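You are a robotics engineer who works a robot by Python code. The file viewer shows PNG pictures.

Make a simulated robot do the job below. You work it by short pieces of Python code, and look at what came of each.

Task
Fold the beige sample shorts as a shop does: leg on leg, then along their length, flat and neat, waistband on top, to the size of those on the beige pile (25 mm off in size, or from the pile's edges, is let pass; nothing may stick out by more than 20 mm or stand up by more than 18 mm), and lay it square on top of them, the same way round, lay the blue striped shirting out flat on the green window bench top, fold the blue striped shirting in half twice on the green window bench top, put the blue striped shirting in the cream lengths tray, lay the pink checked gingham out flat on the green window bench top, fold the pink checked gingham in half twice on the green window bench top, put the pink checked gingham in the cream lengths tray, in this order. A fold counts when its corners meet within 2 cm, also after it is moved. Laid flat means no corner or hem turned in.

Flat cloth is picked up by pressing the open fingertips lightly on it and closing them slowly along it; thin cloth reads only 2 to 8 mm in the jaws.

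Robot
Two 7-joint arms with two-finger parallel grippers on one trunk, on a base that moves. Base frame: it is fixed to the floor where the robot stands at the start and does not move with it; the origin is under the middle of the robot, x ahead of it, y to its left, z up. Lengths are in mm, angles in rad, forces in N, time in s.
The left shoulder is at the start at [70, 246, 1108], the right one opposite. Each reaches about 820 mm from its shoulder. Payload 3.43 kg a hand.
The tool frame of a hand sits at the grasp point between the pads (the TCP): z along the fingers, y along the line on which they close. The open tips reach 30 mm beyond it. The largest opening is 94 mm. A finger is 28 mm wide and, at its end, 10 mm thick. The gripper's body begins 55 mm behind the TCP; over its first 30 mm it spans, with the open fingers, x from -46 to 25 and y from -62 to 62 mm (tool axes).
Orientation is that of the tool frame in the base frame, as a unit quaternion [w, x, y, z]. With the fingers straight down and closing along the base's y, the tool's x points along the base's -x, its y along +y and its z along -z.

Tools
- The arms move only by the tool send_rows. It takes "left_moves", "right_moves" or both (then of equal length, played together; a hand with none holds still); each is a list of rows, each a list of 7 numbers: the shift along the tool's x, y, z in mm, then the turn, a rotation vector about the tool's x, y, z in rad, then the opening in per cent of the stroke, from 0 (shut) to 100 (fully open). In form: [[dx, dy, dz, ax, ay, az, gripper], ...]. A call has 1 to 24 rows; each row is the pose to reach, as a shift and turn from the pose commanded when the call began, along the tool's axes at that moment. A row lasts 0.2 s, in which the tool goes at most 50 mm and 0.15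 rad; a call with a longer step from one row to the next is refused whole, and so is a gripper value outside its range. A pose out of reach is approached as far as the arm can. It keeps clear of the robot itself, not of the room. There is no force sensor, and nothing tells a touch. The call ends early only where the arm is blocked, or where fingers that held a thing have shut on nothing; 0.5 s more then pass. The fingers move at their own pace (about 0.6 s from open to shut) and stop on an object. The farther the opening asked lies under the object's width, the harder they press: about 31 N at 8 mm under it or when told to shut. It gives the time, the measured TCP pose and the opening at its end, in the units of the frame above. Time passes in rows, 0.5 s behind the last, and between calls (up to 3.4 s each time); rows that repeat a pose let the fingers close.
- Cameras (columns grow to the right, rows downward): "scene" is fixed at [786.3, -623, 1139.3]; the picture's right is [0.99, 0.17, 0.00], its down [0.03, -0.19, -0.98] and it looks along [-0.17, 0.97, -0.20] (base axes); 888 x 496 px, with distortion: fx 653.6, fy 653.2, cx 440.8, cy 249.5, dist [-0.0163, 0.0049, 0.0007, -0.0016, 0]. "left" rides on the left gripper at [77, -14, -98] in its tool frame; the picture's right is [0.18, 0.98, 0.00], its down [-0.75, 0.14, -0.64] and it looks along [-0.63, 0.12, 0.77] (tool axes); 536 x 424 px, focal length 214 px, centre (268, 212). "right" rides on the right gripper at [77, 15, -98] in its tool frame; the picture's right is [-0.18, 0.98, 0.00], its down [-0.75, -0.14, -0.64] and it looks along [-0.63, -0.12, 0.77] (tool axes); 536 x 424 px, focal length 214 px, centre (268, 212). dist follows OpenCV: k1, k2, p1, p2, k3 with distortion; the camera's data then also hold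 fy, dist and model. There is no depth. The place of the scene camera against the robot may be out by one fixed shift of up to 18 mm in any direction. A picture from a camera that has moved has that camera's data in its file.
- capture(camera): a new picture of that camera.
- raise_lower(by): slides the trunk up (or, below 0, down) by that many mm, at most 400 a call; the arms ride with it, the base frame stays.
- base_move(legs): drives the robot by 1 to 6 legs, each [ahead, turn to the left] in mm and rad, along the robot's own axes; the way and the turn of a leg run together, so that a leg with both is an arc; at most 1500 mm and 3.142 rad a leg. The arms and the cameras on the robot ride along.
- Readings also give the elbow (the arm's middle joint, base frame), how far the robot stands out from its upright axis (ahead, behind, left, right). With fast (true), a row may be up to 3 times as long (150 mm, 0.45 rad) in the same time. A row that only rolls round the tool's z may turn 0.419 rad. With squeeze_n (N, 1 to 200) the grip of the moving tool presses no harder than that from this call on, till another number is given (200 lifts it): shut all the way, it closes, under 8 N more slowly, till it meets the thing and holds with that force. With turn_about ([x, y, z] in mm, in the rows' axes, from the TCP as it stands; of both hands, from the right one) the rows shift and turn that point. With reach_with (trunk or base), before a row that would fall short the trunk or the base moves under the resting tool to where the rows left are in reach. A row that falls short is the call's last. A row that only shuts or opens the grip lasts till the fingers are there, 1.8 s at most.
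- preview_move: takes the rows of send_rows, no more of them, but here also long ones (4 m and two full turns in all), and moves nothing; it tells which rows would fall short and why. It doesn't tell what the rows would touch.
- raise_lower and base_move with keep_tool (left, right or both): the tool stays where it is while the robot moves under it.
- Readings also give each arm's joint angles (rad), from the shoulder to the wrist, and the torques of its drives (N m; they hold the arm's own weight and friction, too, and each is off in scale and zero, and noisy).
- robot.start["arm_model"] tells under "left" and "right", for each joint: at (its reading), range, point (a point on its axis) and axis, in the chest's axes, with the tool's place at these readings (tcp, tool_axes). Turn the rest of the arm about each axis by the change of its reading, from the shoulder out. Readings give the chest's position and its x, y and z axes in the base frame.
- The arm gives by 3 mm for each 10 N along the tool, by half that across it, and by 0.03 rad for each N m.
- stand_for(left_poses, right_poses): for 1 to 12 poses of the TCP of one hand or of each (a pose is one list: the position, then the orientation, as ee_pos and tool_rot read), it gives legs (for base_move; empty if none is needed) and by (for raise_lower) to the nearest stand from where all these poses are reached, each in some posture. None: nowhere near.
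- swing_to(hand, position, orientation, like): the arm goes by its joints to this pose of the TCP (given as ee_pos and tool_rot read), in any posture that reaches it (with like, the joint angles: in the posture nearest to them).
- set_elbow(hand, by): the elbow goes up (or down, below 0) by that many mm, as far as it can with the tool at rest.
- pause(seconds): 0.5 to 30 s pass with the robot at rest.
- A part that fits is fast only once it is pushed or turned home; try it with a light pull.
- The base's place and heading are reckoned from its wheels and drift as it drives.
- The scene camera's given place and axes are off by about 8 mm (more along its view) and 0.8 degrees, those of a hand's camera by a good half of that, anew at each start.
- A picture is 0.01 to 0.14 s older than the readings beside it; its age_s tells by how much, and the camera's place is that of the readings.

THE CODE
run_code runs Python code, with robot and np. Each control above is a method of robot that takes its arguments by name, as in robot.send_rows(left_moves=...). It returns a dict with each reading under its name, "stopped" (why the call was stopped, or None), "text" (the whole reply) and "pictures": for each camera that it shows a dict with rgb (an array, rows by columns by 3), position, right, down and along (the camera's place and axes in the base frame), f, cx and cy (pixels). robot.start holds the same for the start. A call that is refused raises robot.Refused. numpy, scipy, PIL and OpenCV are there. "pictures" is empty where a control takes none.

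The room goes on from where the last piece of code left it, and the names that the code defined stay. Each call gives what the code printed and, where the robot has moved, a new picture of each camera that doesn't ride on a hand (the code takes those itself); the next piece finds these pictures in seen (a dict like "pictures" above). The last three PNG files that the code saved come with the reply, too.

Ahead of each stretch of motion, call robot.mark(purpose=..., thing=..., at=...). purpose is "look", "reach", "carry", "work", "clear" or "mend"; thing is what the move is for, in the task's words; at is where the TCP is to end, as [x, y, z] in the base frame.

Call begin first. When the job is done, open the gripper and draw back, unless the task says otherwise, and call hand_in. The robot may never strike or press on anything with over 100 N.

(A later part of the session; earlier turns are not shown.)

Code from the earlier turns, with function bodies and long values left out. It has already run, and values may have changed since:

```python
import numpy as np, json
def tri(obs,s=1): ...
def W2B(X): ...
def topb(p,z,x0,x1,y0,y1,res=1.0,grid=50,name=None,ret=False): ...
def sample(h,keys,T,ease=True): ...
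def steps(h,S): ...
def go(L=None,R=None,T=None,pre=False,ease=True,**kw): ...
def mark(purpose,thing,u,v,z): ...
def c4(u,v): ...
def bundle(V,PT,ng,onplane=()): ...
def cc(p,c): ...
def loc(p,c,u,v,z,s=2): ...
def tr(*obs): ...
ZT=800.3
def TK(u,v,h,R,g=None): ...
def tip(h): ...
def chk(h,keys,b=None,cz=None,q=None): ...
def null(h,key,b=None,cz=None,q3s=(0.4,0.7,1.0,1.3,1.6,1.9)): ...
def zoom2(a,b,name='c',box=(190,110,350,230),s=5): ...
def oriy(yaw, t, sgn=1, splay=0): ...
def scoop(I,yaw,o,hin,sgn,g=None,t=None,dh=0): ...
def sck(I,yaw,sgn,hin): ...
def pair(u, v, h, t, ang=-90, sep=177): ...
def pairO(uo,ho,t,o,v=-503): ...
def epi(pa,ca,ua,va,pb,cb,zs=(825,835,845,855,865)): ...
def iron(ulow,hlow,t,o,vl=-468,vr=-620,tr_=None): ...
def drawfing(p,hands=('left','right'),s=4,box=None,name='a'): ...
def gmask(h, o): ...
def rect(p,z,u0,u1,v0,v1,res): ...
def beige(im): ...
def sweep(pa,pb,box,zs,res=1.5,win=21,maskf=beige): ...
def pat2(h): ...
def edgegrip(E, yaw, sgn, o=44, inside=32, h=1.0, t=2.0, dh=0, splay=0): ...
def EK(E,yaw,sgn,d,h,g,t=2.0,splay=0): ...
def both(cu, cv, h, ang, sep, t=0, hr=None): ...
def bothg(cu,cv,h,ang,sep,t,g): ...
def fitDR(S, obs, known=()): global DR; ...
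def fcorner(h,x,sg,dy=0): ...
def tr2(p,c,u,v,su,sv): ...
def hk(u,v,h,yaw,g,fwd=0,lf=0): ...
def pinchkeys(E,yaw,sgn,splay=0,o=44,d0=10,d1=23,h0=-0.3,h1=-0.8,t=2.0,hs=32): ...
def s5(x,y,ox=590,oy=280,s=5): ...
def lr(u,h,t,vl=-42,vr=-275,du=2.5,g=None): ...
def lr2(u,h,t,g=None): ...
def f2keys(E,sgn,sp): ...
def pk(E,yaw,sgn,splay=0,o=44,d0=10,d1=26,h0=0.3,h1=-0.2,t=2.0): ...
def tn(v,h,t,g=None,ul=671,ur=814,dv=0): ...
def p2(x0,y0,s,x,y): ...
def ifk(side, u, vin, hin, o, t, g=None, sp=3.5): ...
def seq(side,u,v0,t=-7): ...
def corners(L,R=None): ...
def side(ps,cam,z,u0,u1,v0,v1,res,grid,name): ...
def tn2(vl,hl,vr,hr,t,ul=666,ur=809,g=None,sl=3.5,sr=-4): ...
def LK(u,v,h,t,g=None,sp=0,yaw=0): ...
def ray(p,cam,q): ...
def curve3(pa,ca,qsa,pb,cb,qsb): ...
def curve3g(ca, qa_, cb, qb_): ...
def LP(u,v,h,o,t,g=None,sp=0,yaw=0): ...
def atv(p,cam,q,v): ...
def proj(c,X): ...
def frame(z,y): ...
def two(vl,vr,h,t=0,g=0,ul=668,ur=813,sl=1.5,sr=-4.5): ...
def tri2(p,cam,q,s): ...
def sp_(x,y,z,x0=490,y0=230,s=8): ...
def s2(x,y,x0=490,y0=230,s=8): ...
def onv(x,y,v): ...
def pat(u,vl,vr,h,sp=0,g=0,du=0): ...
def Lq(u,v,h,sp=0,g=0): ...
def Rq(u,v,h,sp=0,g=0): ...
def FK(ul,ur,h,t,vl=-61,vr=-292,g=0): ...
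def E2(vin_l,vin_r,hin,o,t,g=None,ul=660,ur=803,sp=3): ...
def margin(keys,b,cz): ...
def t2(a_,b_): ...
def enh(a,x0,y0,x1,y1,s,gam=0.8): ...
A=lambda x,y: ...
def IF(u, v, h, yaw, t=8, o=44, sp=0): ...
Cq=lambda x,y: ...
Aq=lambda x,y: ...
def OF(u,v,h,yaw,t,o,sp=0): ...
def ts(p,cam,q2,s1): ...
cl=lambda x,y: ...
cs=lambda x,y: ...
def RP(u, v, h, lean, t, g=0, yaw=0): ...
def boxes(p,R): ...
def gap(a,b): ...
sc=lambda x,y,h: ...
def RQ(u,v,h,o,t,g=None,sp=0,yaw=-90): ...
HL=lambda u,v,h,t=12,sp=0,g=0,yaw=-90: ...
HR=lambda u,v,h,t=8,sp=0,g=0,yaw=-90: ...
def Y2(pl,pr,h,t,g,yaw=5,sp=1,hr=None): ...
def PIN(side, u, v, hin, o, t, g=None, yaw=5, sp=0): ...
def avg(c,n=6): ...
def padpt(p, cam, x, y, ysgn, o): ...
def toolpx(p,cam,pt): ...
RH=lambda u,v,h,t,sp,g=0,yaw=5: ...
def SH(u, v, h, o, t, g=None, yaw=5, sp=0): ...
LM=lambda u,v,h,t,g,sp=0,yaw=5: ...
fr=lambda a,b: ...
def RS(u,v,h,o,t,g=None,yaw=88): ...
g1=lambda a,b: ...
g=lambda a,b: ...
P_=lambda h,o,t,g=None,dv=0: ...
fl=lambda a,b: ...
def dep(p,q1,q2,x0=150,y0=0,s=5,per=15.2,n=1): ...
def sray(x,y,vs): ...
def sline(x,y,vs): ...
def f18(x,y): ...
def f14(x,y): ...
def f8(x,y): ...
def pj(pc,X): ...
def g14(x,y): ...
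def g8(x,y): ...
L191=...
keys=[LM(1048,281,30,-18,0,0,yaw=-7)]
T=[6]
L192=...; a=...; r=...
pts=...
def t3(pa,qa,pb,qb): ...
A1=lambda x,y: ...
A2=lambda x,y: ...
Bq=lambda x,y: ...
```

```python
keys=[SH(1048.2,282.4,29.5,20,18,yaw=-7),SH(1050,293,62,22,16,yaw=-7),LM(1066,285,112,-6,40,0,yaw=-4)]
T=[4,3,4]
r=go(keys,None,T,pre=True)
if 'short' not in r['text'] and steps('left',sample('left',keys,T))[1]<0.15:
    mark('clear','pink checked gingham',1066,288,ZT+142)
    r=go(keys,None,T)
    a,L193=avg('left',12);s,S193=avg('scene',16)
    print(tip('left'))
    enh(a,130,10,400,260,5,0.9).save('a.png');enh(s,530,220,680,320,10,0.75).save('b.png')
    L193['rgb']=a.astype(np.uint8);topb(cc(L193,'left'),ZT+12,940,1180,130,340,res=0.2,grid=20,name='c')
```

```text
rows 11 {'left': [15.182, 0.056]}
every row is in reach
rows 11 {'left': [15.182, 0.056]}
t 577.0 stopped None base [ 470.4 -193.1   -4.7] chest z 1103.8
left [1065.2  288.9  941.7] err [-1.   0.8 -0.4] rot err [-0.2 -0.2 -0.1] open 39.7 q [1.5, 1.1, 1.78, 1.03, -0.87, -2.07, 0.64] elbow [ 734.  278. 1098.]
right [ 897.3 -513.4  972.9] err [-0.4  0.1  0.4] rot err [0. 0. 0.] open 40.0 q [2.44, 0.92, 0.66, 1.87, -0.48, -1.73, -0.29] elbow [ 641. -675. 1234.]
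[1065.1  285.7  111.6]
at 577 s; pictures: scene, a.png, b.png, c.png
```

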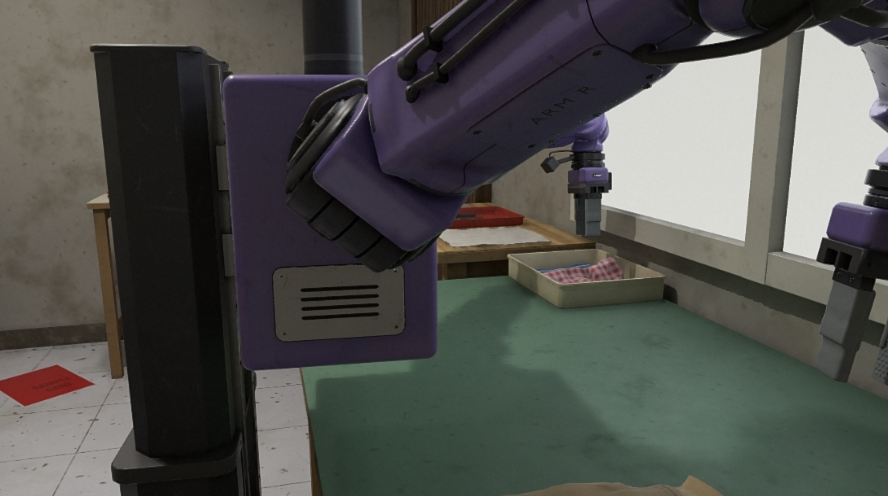

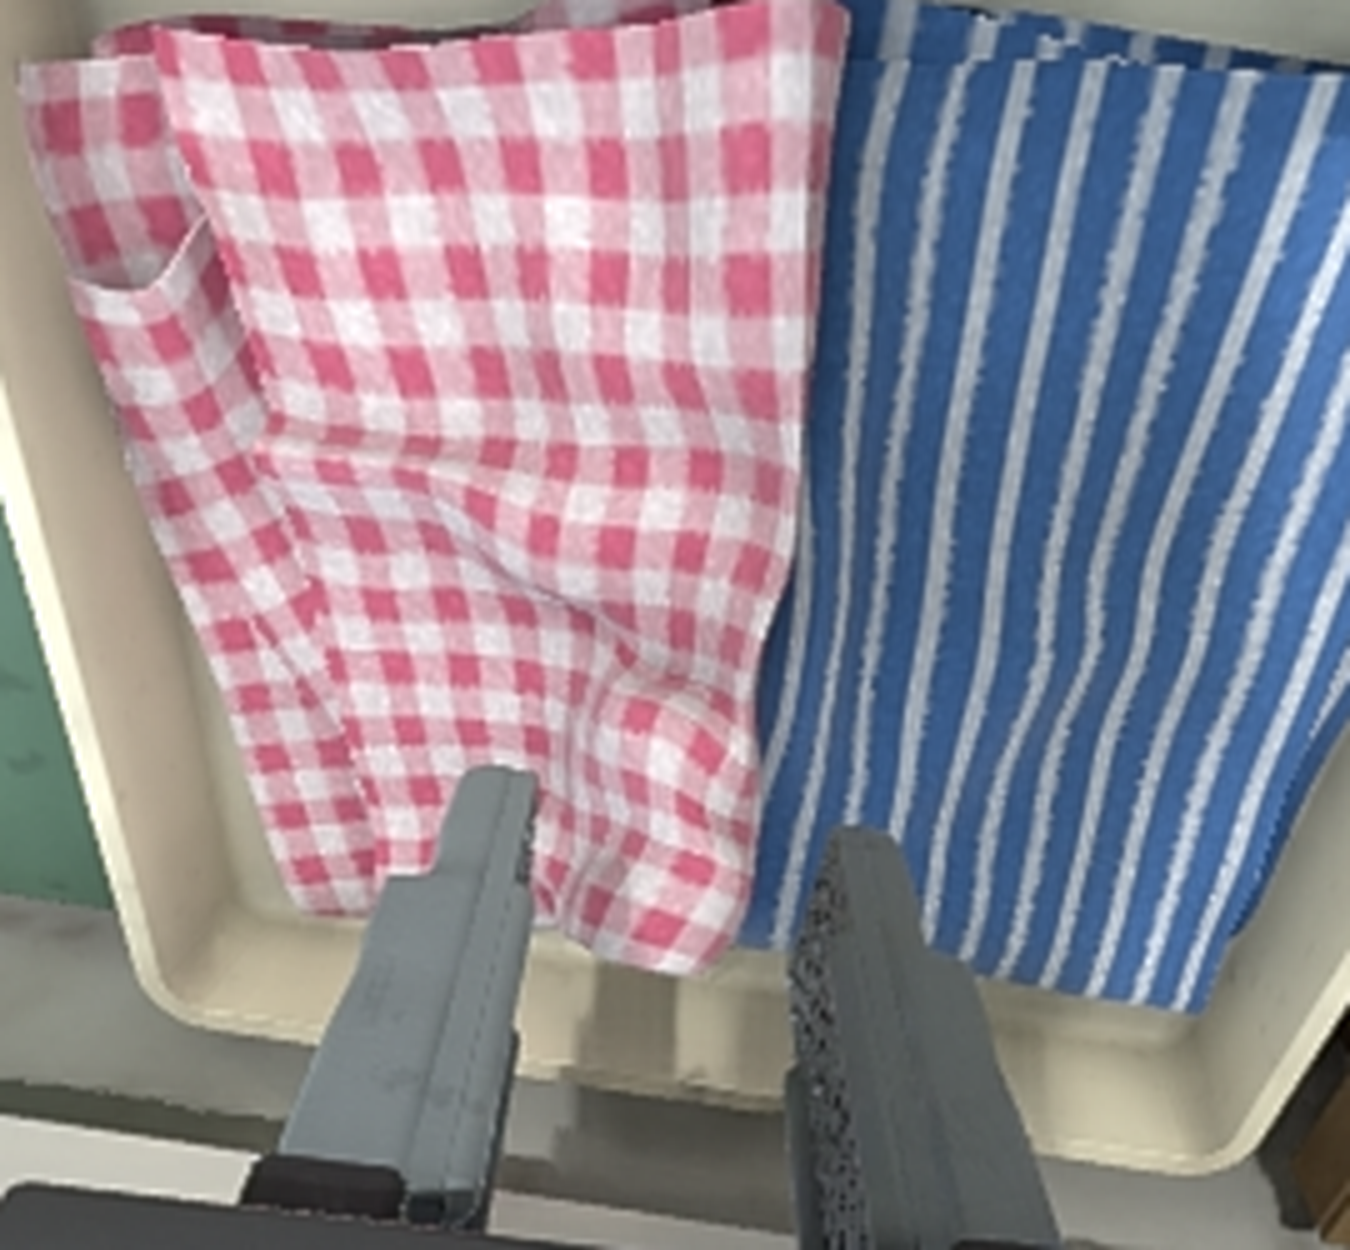

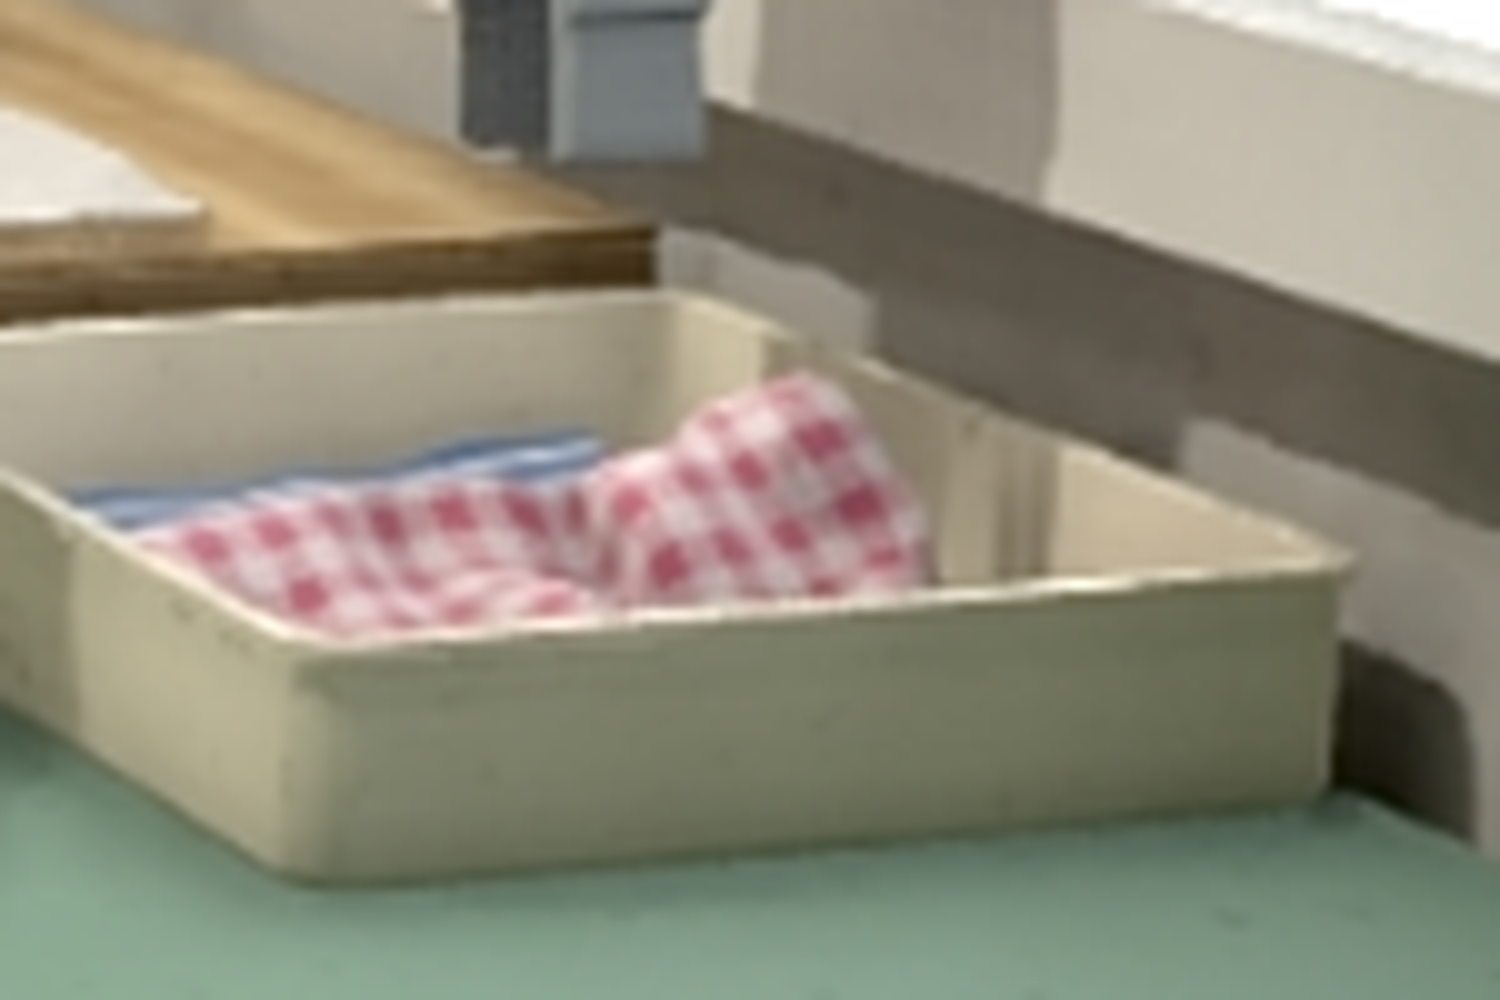

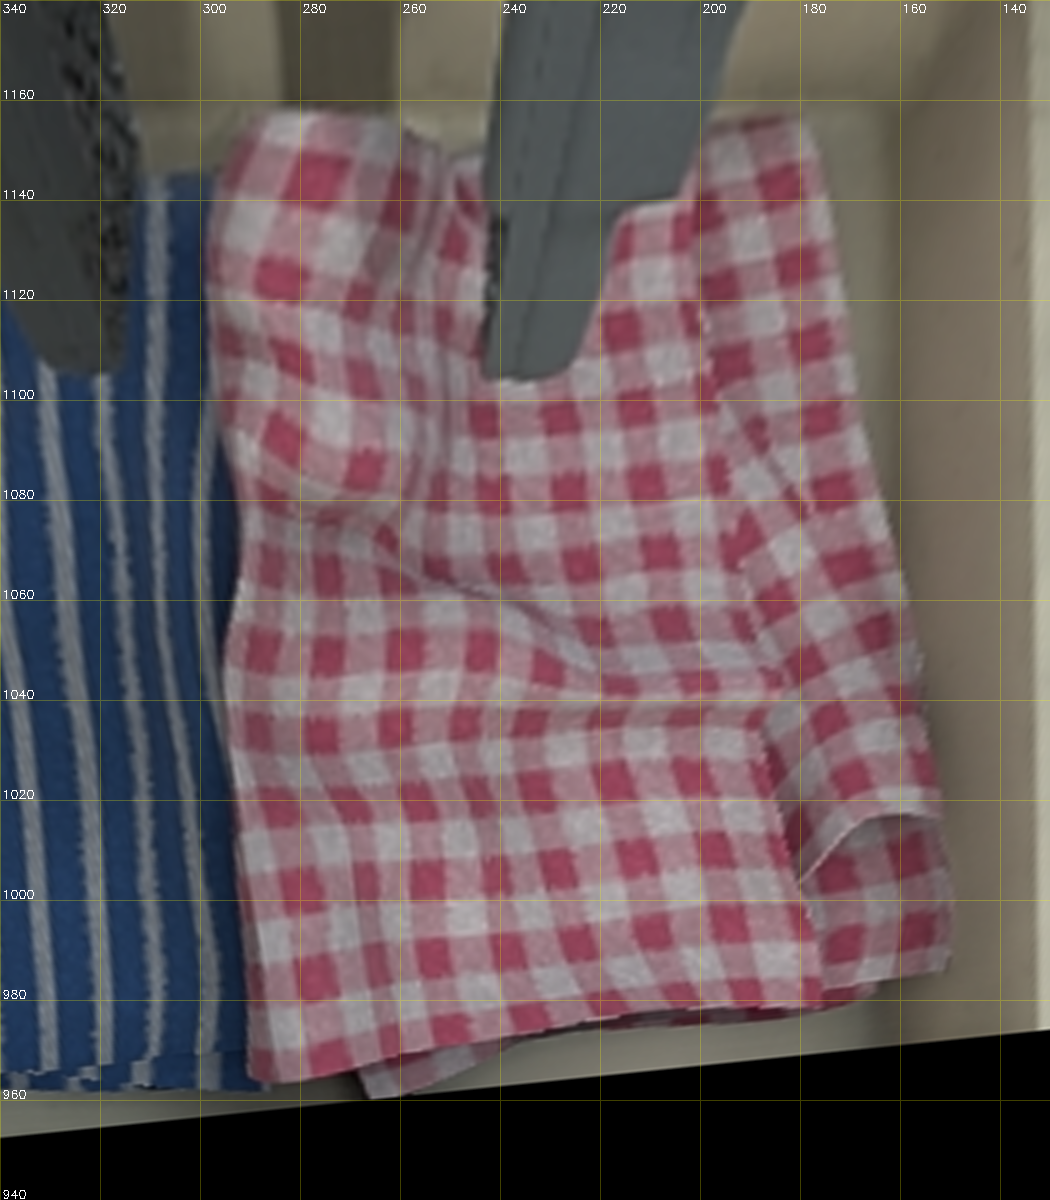

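```python
keys=[LM(1020,186,62,0,36,22,yaw=-90)]
T=[14]
r=go(keys,None,T,pre=True)
if 'short' not in r['text'] and steps('left',sample('left',keys,T))[1]<0.15:
    mark('mend','pink checked gingham',1020,197,ZT+90)
    r=go(keys,None,T)
    a,L194=avg('left',12);s,S194=avg('scene',8);L194['rgb']=a.astype(np.uint8)
    print(tip('left'),W2B(L194['position'])-[0,0,ZT])
    enh(a,0,0,536,300,3,0.9).save('a.png');enh(a,190,100,350,240,8,0.9).save('b.png')
```

```text
rows 14 {'left': [10.237, 0.136]}
every row is in reach
rows 14 {'left': [10.237, 0.136]}
t 580.2 stopped None base [ 470.4 -193.1   -4.7] chest z 1103.4
left [1019.   197.7  889.6] err [-1.   0.4 -0.5] rot err [-0.  -0.   0.2] open 36.7 q [1.16, 1.27, 1.98, 1.42, -0.75, -1.8, -0.82] elbow [ 685.  306. 1070.]
right [ 897.3 -513.2  972.9] err [-0.4  0.3  0.4] rot err [0. 0. 0.] open 40.0 q [2.44, 0.92, 0.66, 1.86, -0.48, -1.73, -0.29] elbow [ 641. -675. 1234.]
[1019.1  186.4   61.5] [1004.24915875  304.88336645  151.4       ]
at 580 s; pictures: scene, a.png, b.png
```

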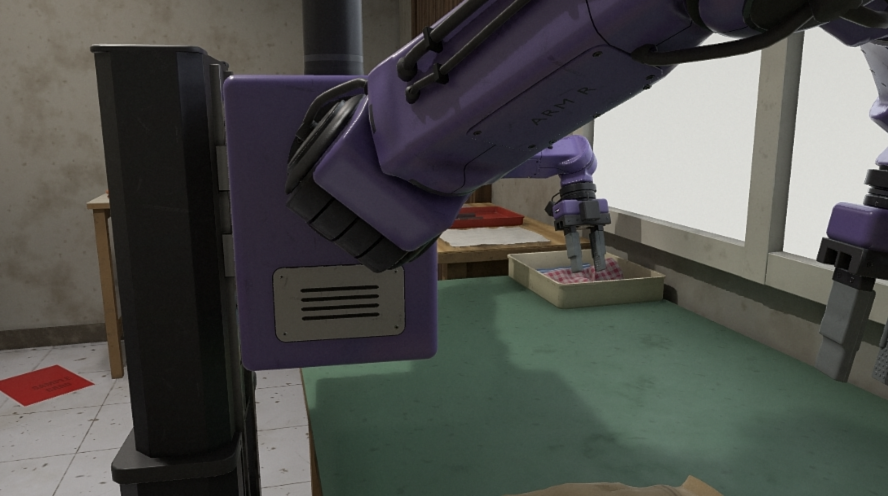

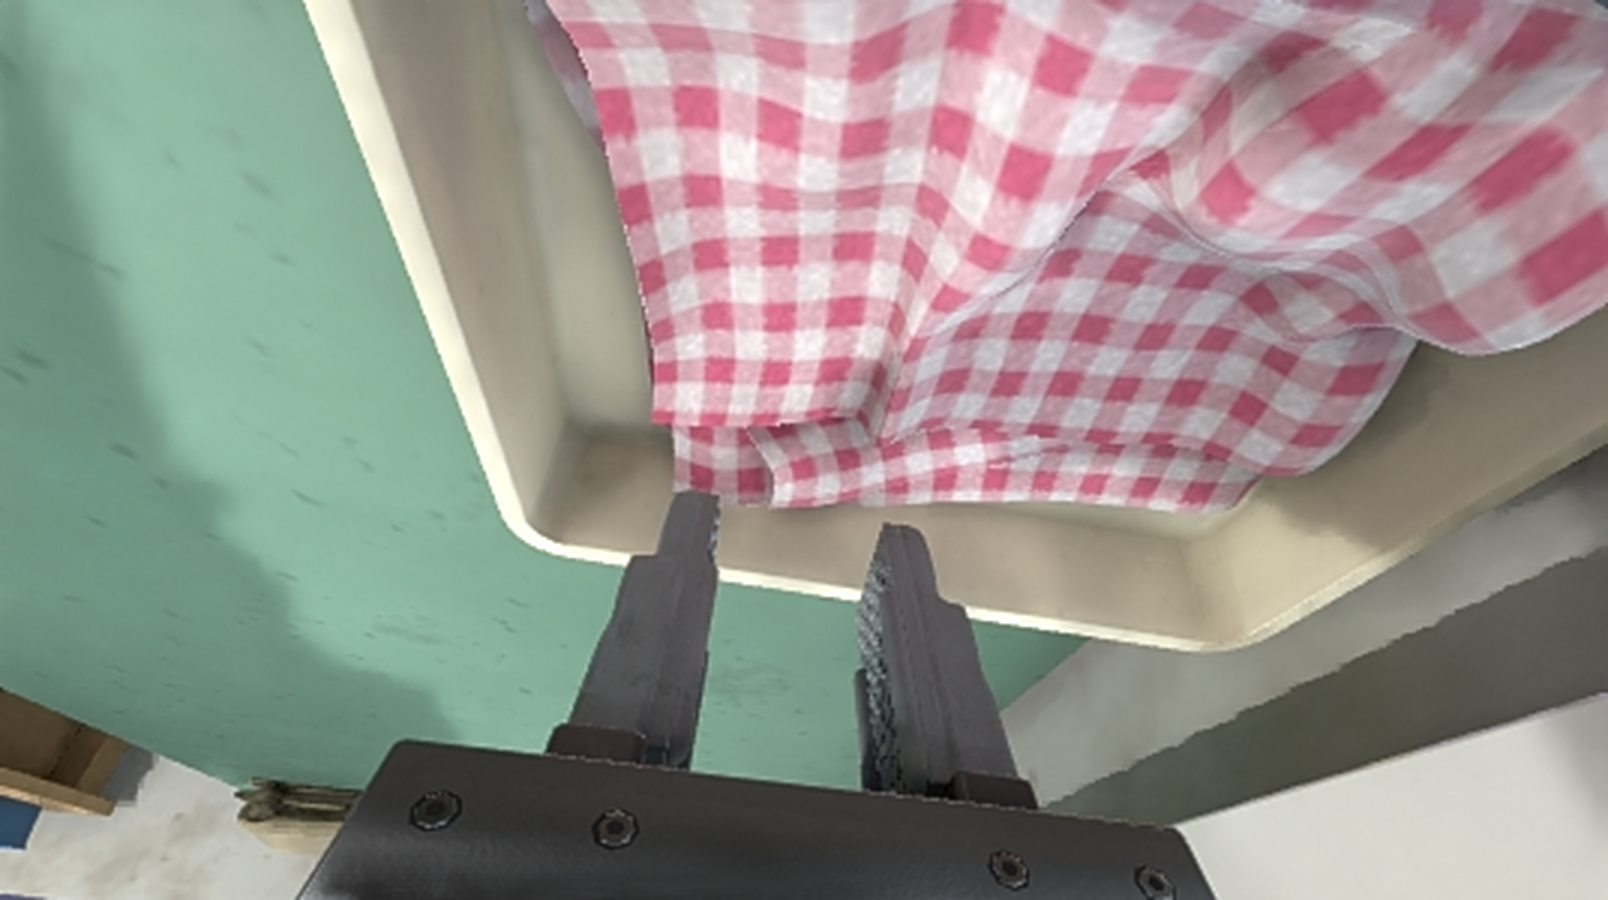

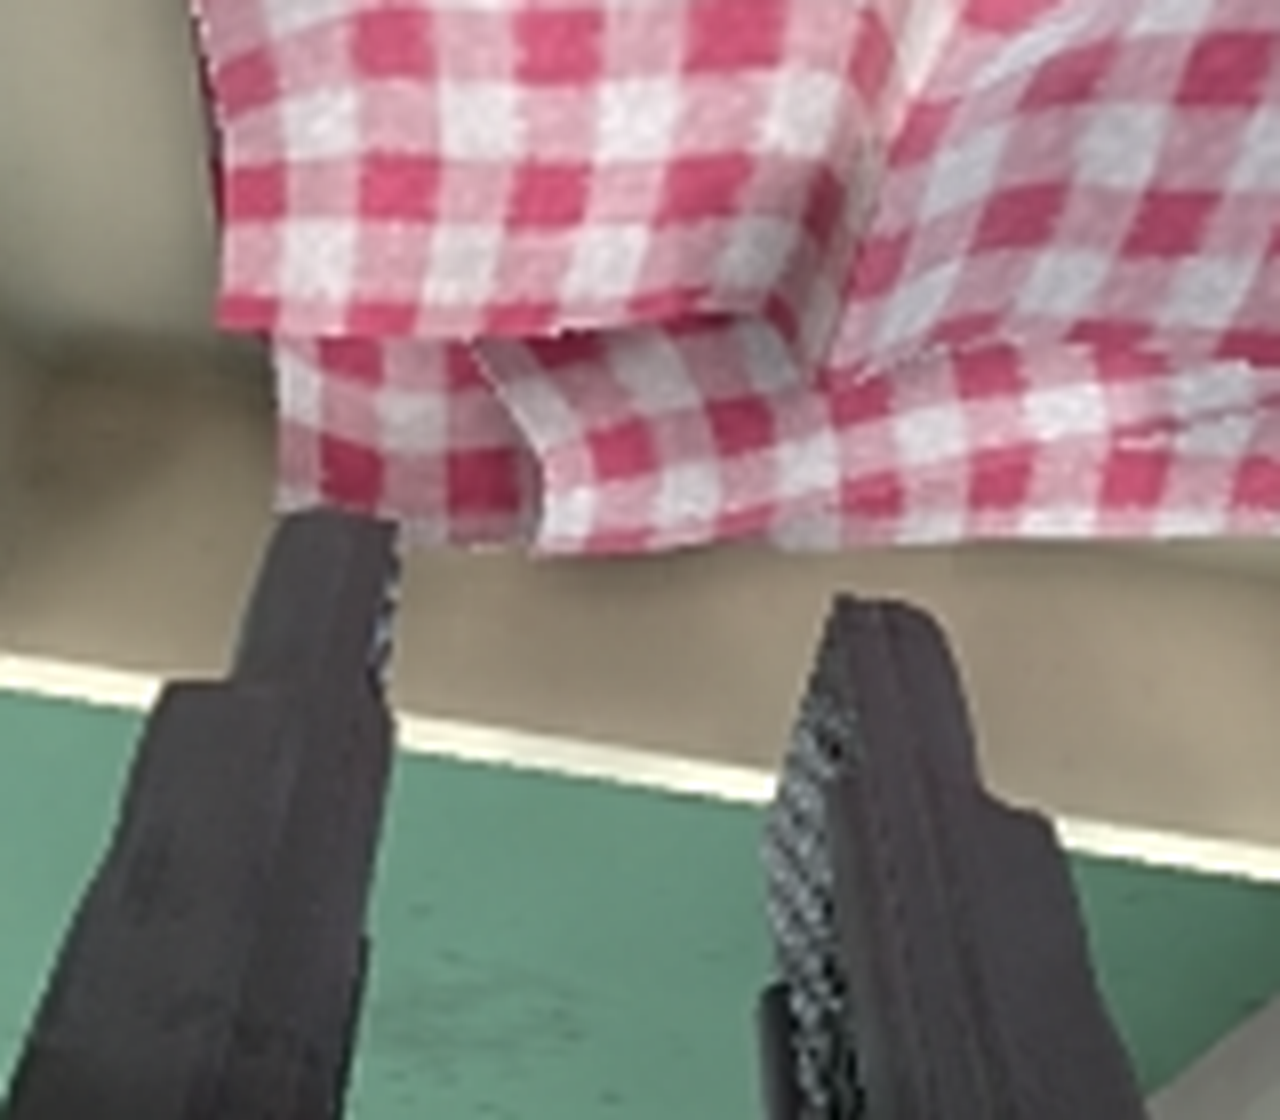

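```python
C1=lambda x,y:p2(130,10,5,x,y);C2=lambda x,y:p2(190,100,8,x,y);C3=lambda x,y:p2(0,0,3,x,y)
for n,q1,q2 in (('FR',C1(22,66),C2(275,512)),('FR0',C1(62,122),C2(352,472)),('FR1',C1(93,232),C2(480,478)),('FR s0',C1(143,118),C2(352,355)),('NL',C1(155,28),C2(218,328)),('FL',C1(72,283),C2(532,552)),('knee',C1(145,290),C2(542,460)),('s0',C1(168,337),C2(620,450)),('s1',C1(202,413),C2(740,422)),('s2',C1(240,475),C2(858,400)),('s3',C1(268,545),C2(990,370)),('valley',C1(265,415),C2(765,305)),('pleat',C1(255,460),C2(820,378)),('B',C1(300,912),C3(1228,510)),('NL1',C1(190,160),C2(375,318)),('NL2',C1(225,270),C2(535,318)),('NLs0',C1(243,60),C2(255,190)),('NLs2',C1(310,272),C2(550,195)),('hump',C1(660,925),C3(1570,255)),('hump2',C1(643,712),C3(1225,195))):
    print(n,t3(L193,q1,L194,q2))
print('T',t3(L192,p2(70,0,5,680,1168+40),L194,C3(1300,472)))
print('rim',[loc(L194,'left',*C3(*q),ZT+52)[:2] for q in ((780,580),(780,590),(1000,612))],'foot',[loc(L194,'left',*C3(*q),ZT+3)[:2] for q in ((620,425),(1100,528))])
```

```text
FR (array([985.6, 162. ,  28.5]), [0.4, 0.4])
FR0 (array([992.6, 162.4,  21.3]), [0.0, 0.0])
FR1 (array([1007.2,  163.6,   20.2]), [0.5, 0.5])
FR s0 (array([991. , 173. ,  14.3]), [0.2, 0.2])
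NL (array([978.8, 182.1,  23. ]), [0.1, 0.1])
FL (array([1014.1,  162.8,   28.7]), [0.6, 0.6])
knee (array([1013.6,  174.7,   26.2]), [0.9, 0.9])
s0 (array([1021.2,  176.4,   24.2]), [0.5, 0.5])
s1 (array([1034. ,  177.8,   18.8]), [0.8, 0.8])
s2 (array([1045.1,  183.1,   17.7]), [0.4, 0.4])
s3 (array([1060.2,  183.4,   10.2]), [0.8, 0.8])
valley (array([1034.3,  187. ,   11. ]), [1.0, 1.0])
pleat (array([1040.1,  188.5,   21.5]), [1.1, 1.1])
B (array([1155.4,  179.6,   12.8]), [1.0, 1.0])
NL1 (array([994.6, 183.2,  19.2]), [0.8, 0.8])
NL2 (array([1010.3,  185.8,   17.7]), [0.5, 0.5])
NLs0 (array([981.2, 192. ,  14.1]), [0.1, 0.1])
NLs2 (array([1009.2,  201.7,   18.1]), [0.0, 0.0])
hump (array([1108.9,  280. ,   59.7]), [0.6, 0.6])
hump2 (array([1069.3,  271.3,   45.5]), [0.6, 0.6])
T (array([1152.3,  206.4,   14.6]), [5.5, 5.5])
rim [array([1019. ,  160.9]), array([1019.8,  155.7]), array([1084.1,  162.2])] foot [array([964.7, 158.5]), array([1130.7,  150.7])]
at 580 s; pictures: none, as the robot has not moved
```

```python
keys=[SH(1033,177,36,33,0,yaw=-90,sp=28),SH(1033,174.5,15.5,33,0,yaw=-90,sp=30)]
T=[3,4]
r=go(keys,None,T,pre=True)
if 'short' not in r['text'] and steps('left',sample('left',keys,T))[1]<0.15:
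    mark('mend','pink checked gingham',1016,189,ZT+41)
    r=go(keys,None,T)
    a,L195=avg('left',10);L195['rgb']=a.astype(np.uint8)
    print(tip('left'))
    enh(a,170,90,370,240,7,0.9).save('a.png')
```

```text
rows 7 {'left': [10.855, 0.043]}
every row is in reach
rows 7 {'left': [10.855, 0.043]}
t 582.3 stopped None base [ 470.4 -193.1   -4.7] chest z 1103.4
left [1015.3  190.   841.8] err [-1.2  0.5  0. ] rot err [-0.1 -0.   0.3] open 32.7 q [1.05, 1.26, 1.96, 1.35, -0.67, -1.64, -1.02] elbow [ 683.  304. 1057.]
right [ 897.3 -513.2  973. ] err [-0.4  0.3  0.5] rot err [0. 0. 0.] open 40.0 q [2.44, 0.92, 0.66, 1.86, -0.48, -1.73, -0.29] elbow [ 641. -675. 1234.]
[1015.4  175.    15.6]
at 582 s; pictures: scene, a.png
```

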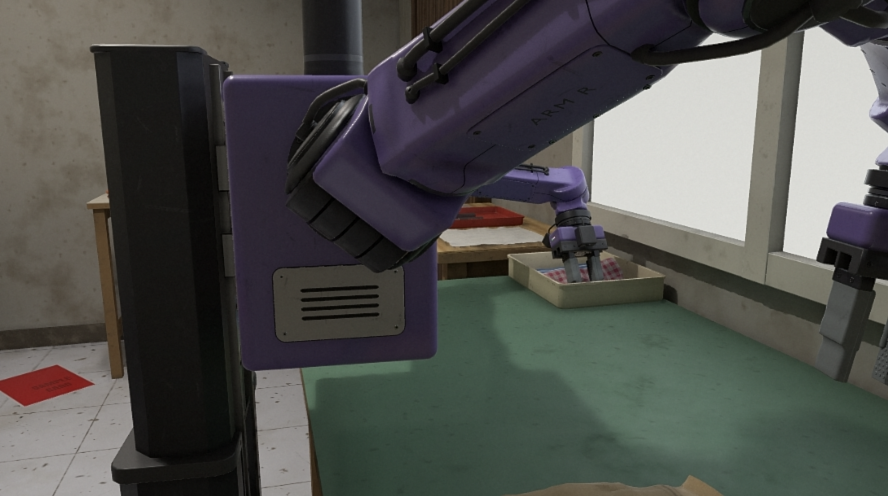

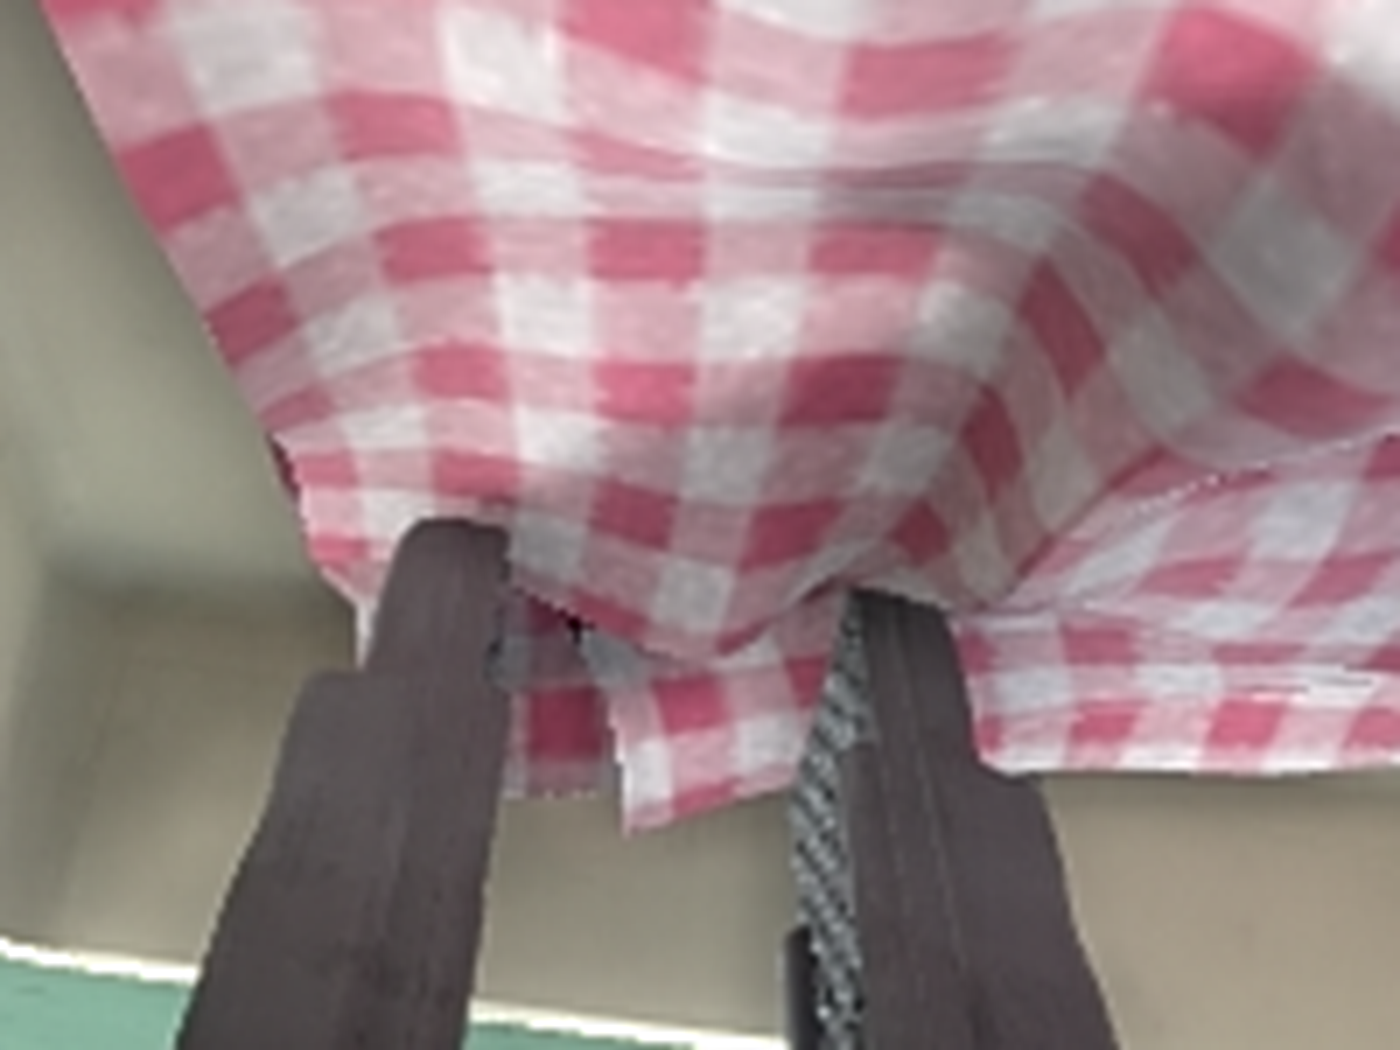

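```python
keys=[SH(1033,174.3,17,14,0,yaw=-90,sp=30),SH(1033,174.3,17,3,0,g=0,yaw=-90,sp=30),SH(1033,174.3,17,3,0,g=0,yaw=-90,sp=30)]
T=[5,3,2]
r=go(keys,None,T,pre=True,ease=False)
if 'short' not in r['text']:
    mark('mend','pink checked gingham',1031,189,ZT+43)
    r=go(keys,None,T,ease=False,squeeze_n=12)
    a,L196=avg('left',10);L196['rgb']=a.astype(np.uint8)
    print(tip('left'))
    enh(a,170,90,370,240,7,0.9).save('a.png');enh(a,0,0,536,300,3,0.9).save('b.png')
```

```text
rows 10 {'left': [1.924, 0.0]}
every row is in reach
rows 10 {'left': [1.924, 0.0]}
t 584.8 stopped None base [ 470.4 -193.1   -4.7] chest z 1102.5
left [1030.4  189.9  843.2] err [-1.1  0.6 -0.1] rot err [-0.3  0.2  0.2] open 1.9 q [1.05, 1.2, 2.0, 1.27, -0.68, -1.7, -1.0] elbow [ 698.  296. 1048.]
right [ 897.3 -513.2  973. ] err [-0.4  0.3  0.5] rot err [0. 0. 0.] open 40.0 q [2.45, 0.92, 0.66, 1.86, -0.48, -1.73, -0.29] elbow [ 641. -675. 1233.]
[1030.4  174.8   17. ]
at 585 s; pictures: scene, a.png, b.png
```

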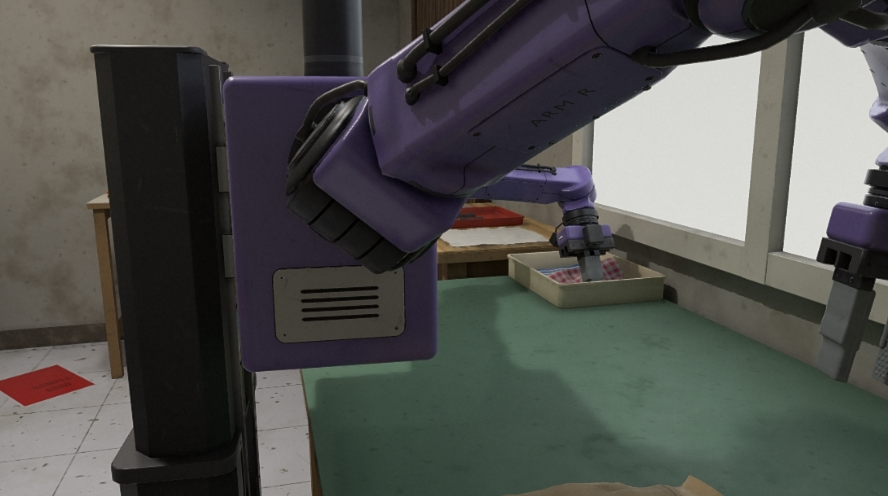

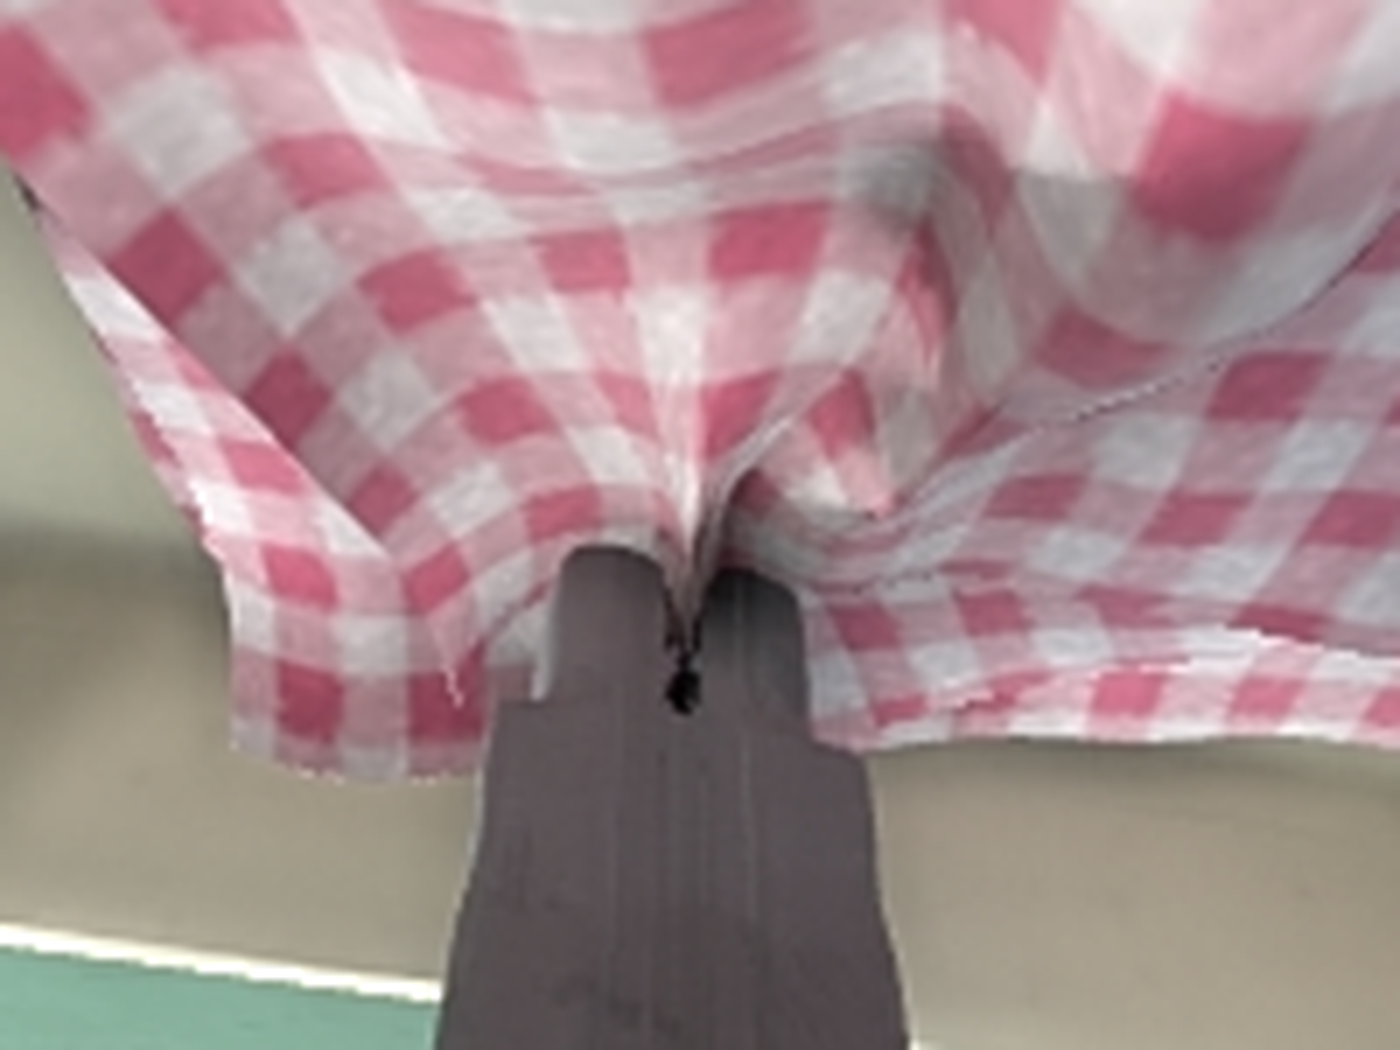

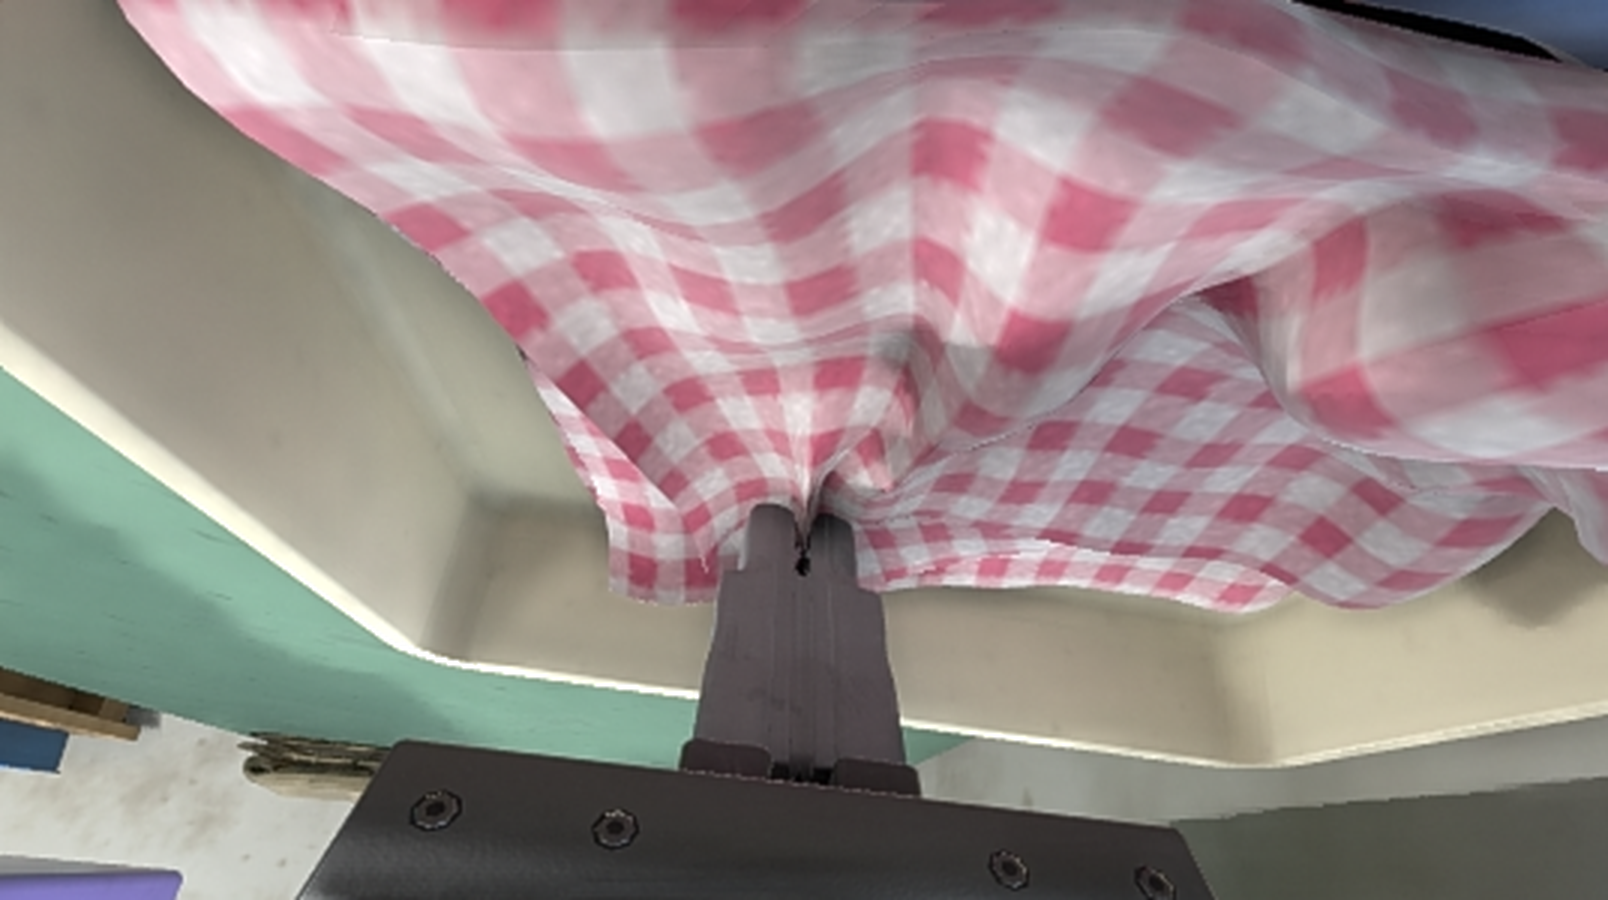

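```python
keys=[LM(1028,178,30,0,0,29,yaw=-90),LM(1014,181,36,0,0,27,yaw=-90)]
T=[2,3]
r=go(keys,None,T,pre=True)
if 'short' not in r['text']:
    mark('mend','pink checked gingham',1014,195,ZT+63)
    r=go(keys,None,T)
    a,L197=avg('left',10);L197['rgb']=a.astype(np.uint8)
    print(tip('left'))
    enh(a,190,90,410,240,7,0.9).save('a.png');enh(a,0,0,536,300,3,0.9).save('b.png')
```

```text
rows 5 {'left': [7.107, 0.014]}
every row is in reach
rows 5 {'left': [7.107, 0.014]}
t 586.2 stopped None base [ 470.4 -193.1   -4.7] chest z 1102.5
left [1013.   194.8  862.9] err [-1.   0.2 -0.1] rot err [-0.3 -0.   0.3] open 1.9 q [1.08, 1.29, 1.99, 1.4, -0.7, -1.7, -0.94] elbow [ 679.  307. 1062.]
right [ 897.1 -513.2  973. ] err [-0.5  0.2  0.5] rot err [0. 0. 0.] open 40.0 q [2.45, 0.92, 0.66, 1.86, -0.48, -1.73, -0.29] elbow [ 641. -675. 1233.]
[1013.1  181.    35.9]
at 586 s; pictures: scene, a.png, b.png
```

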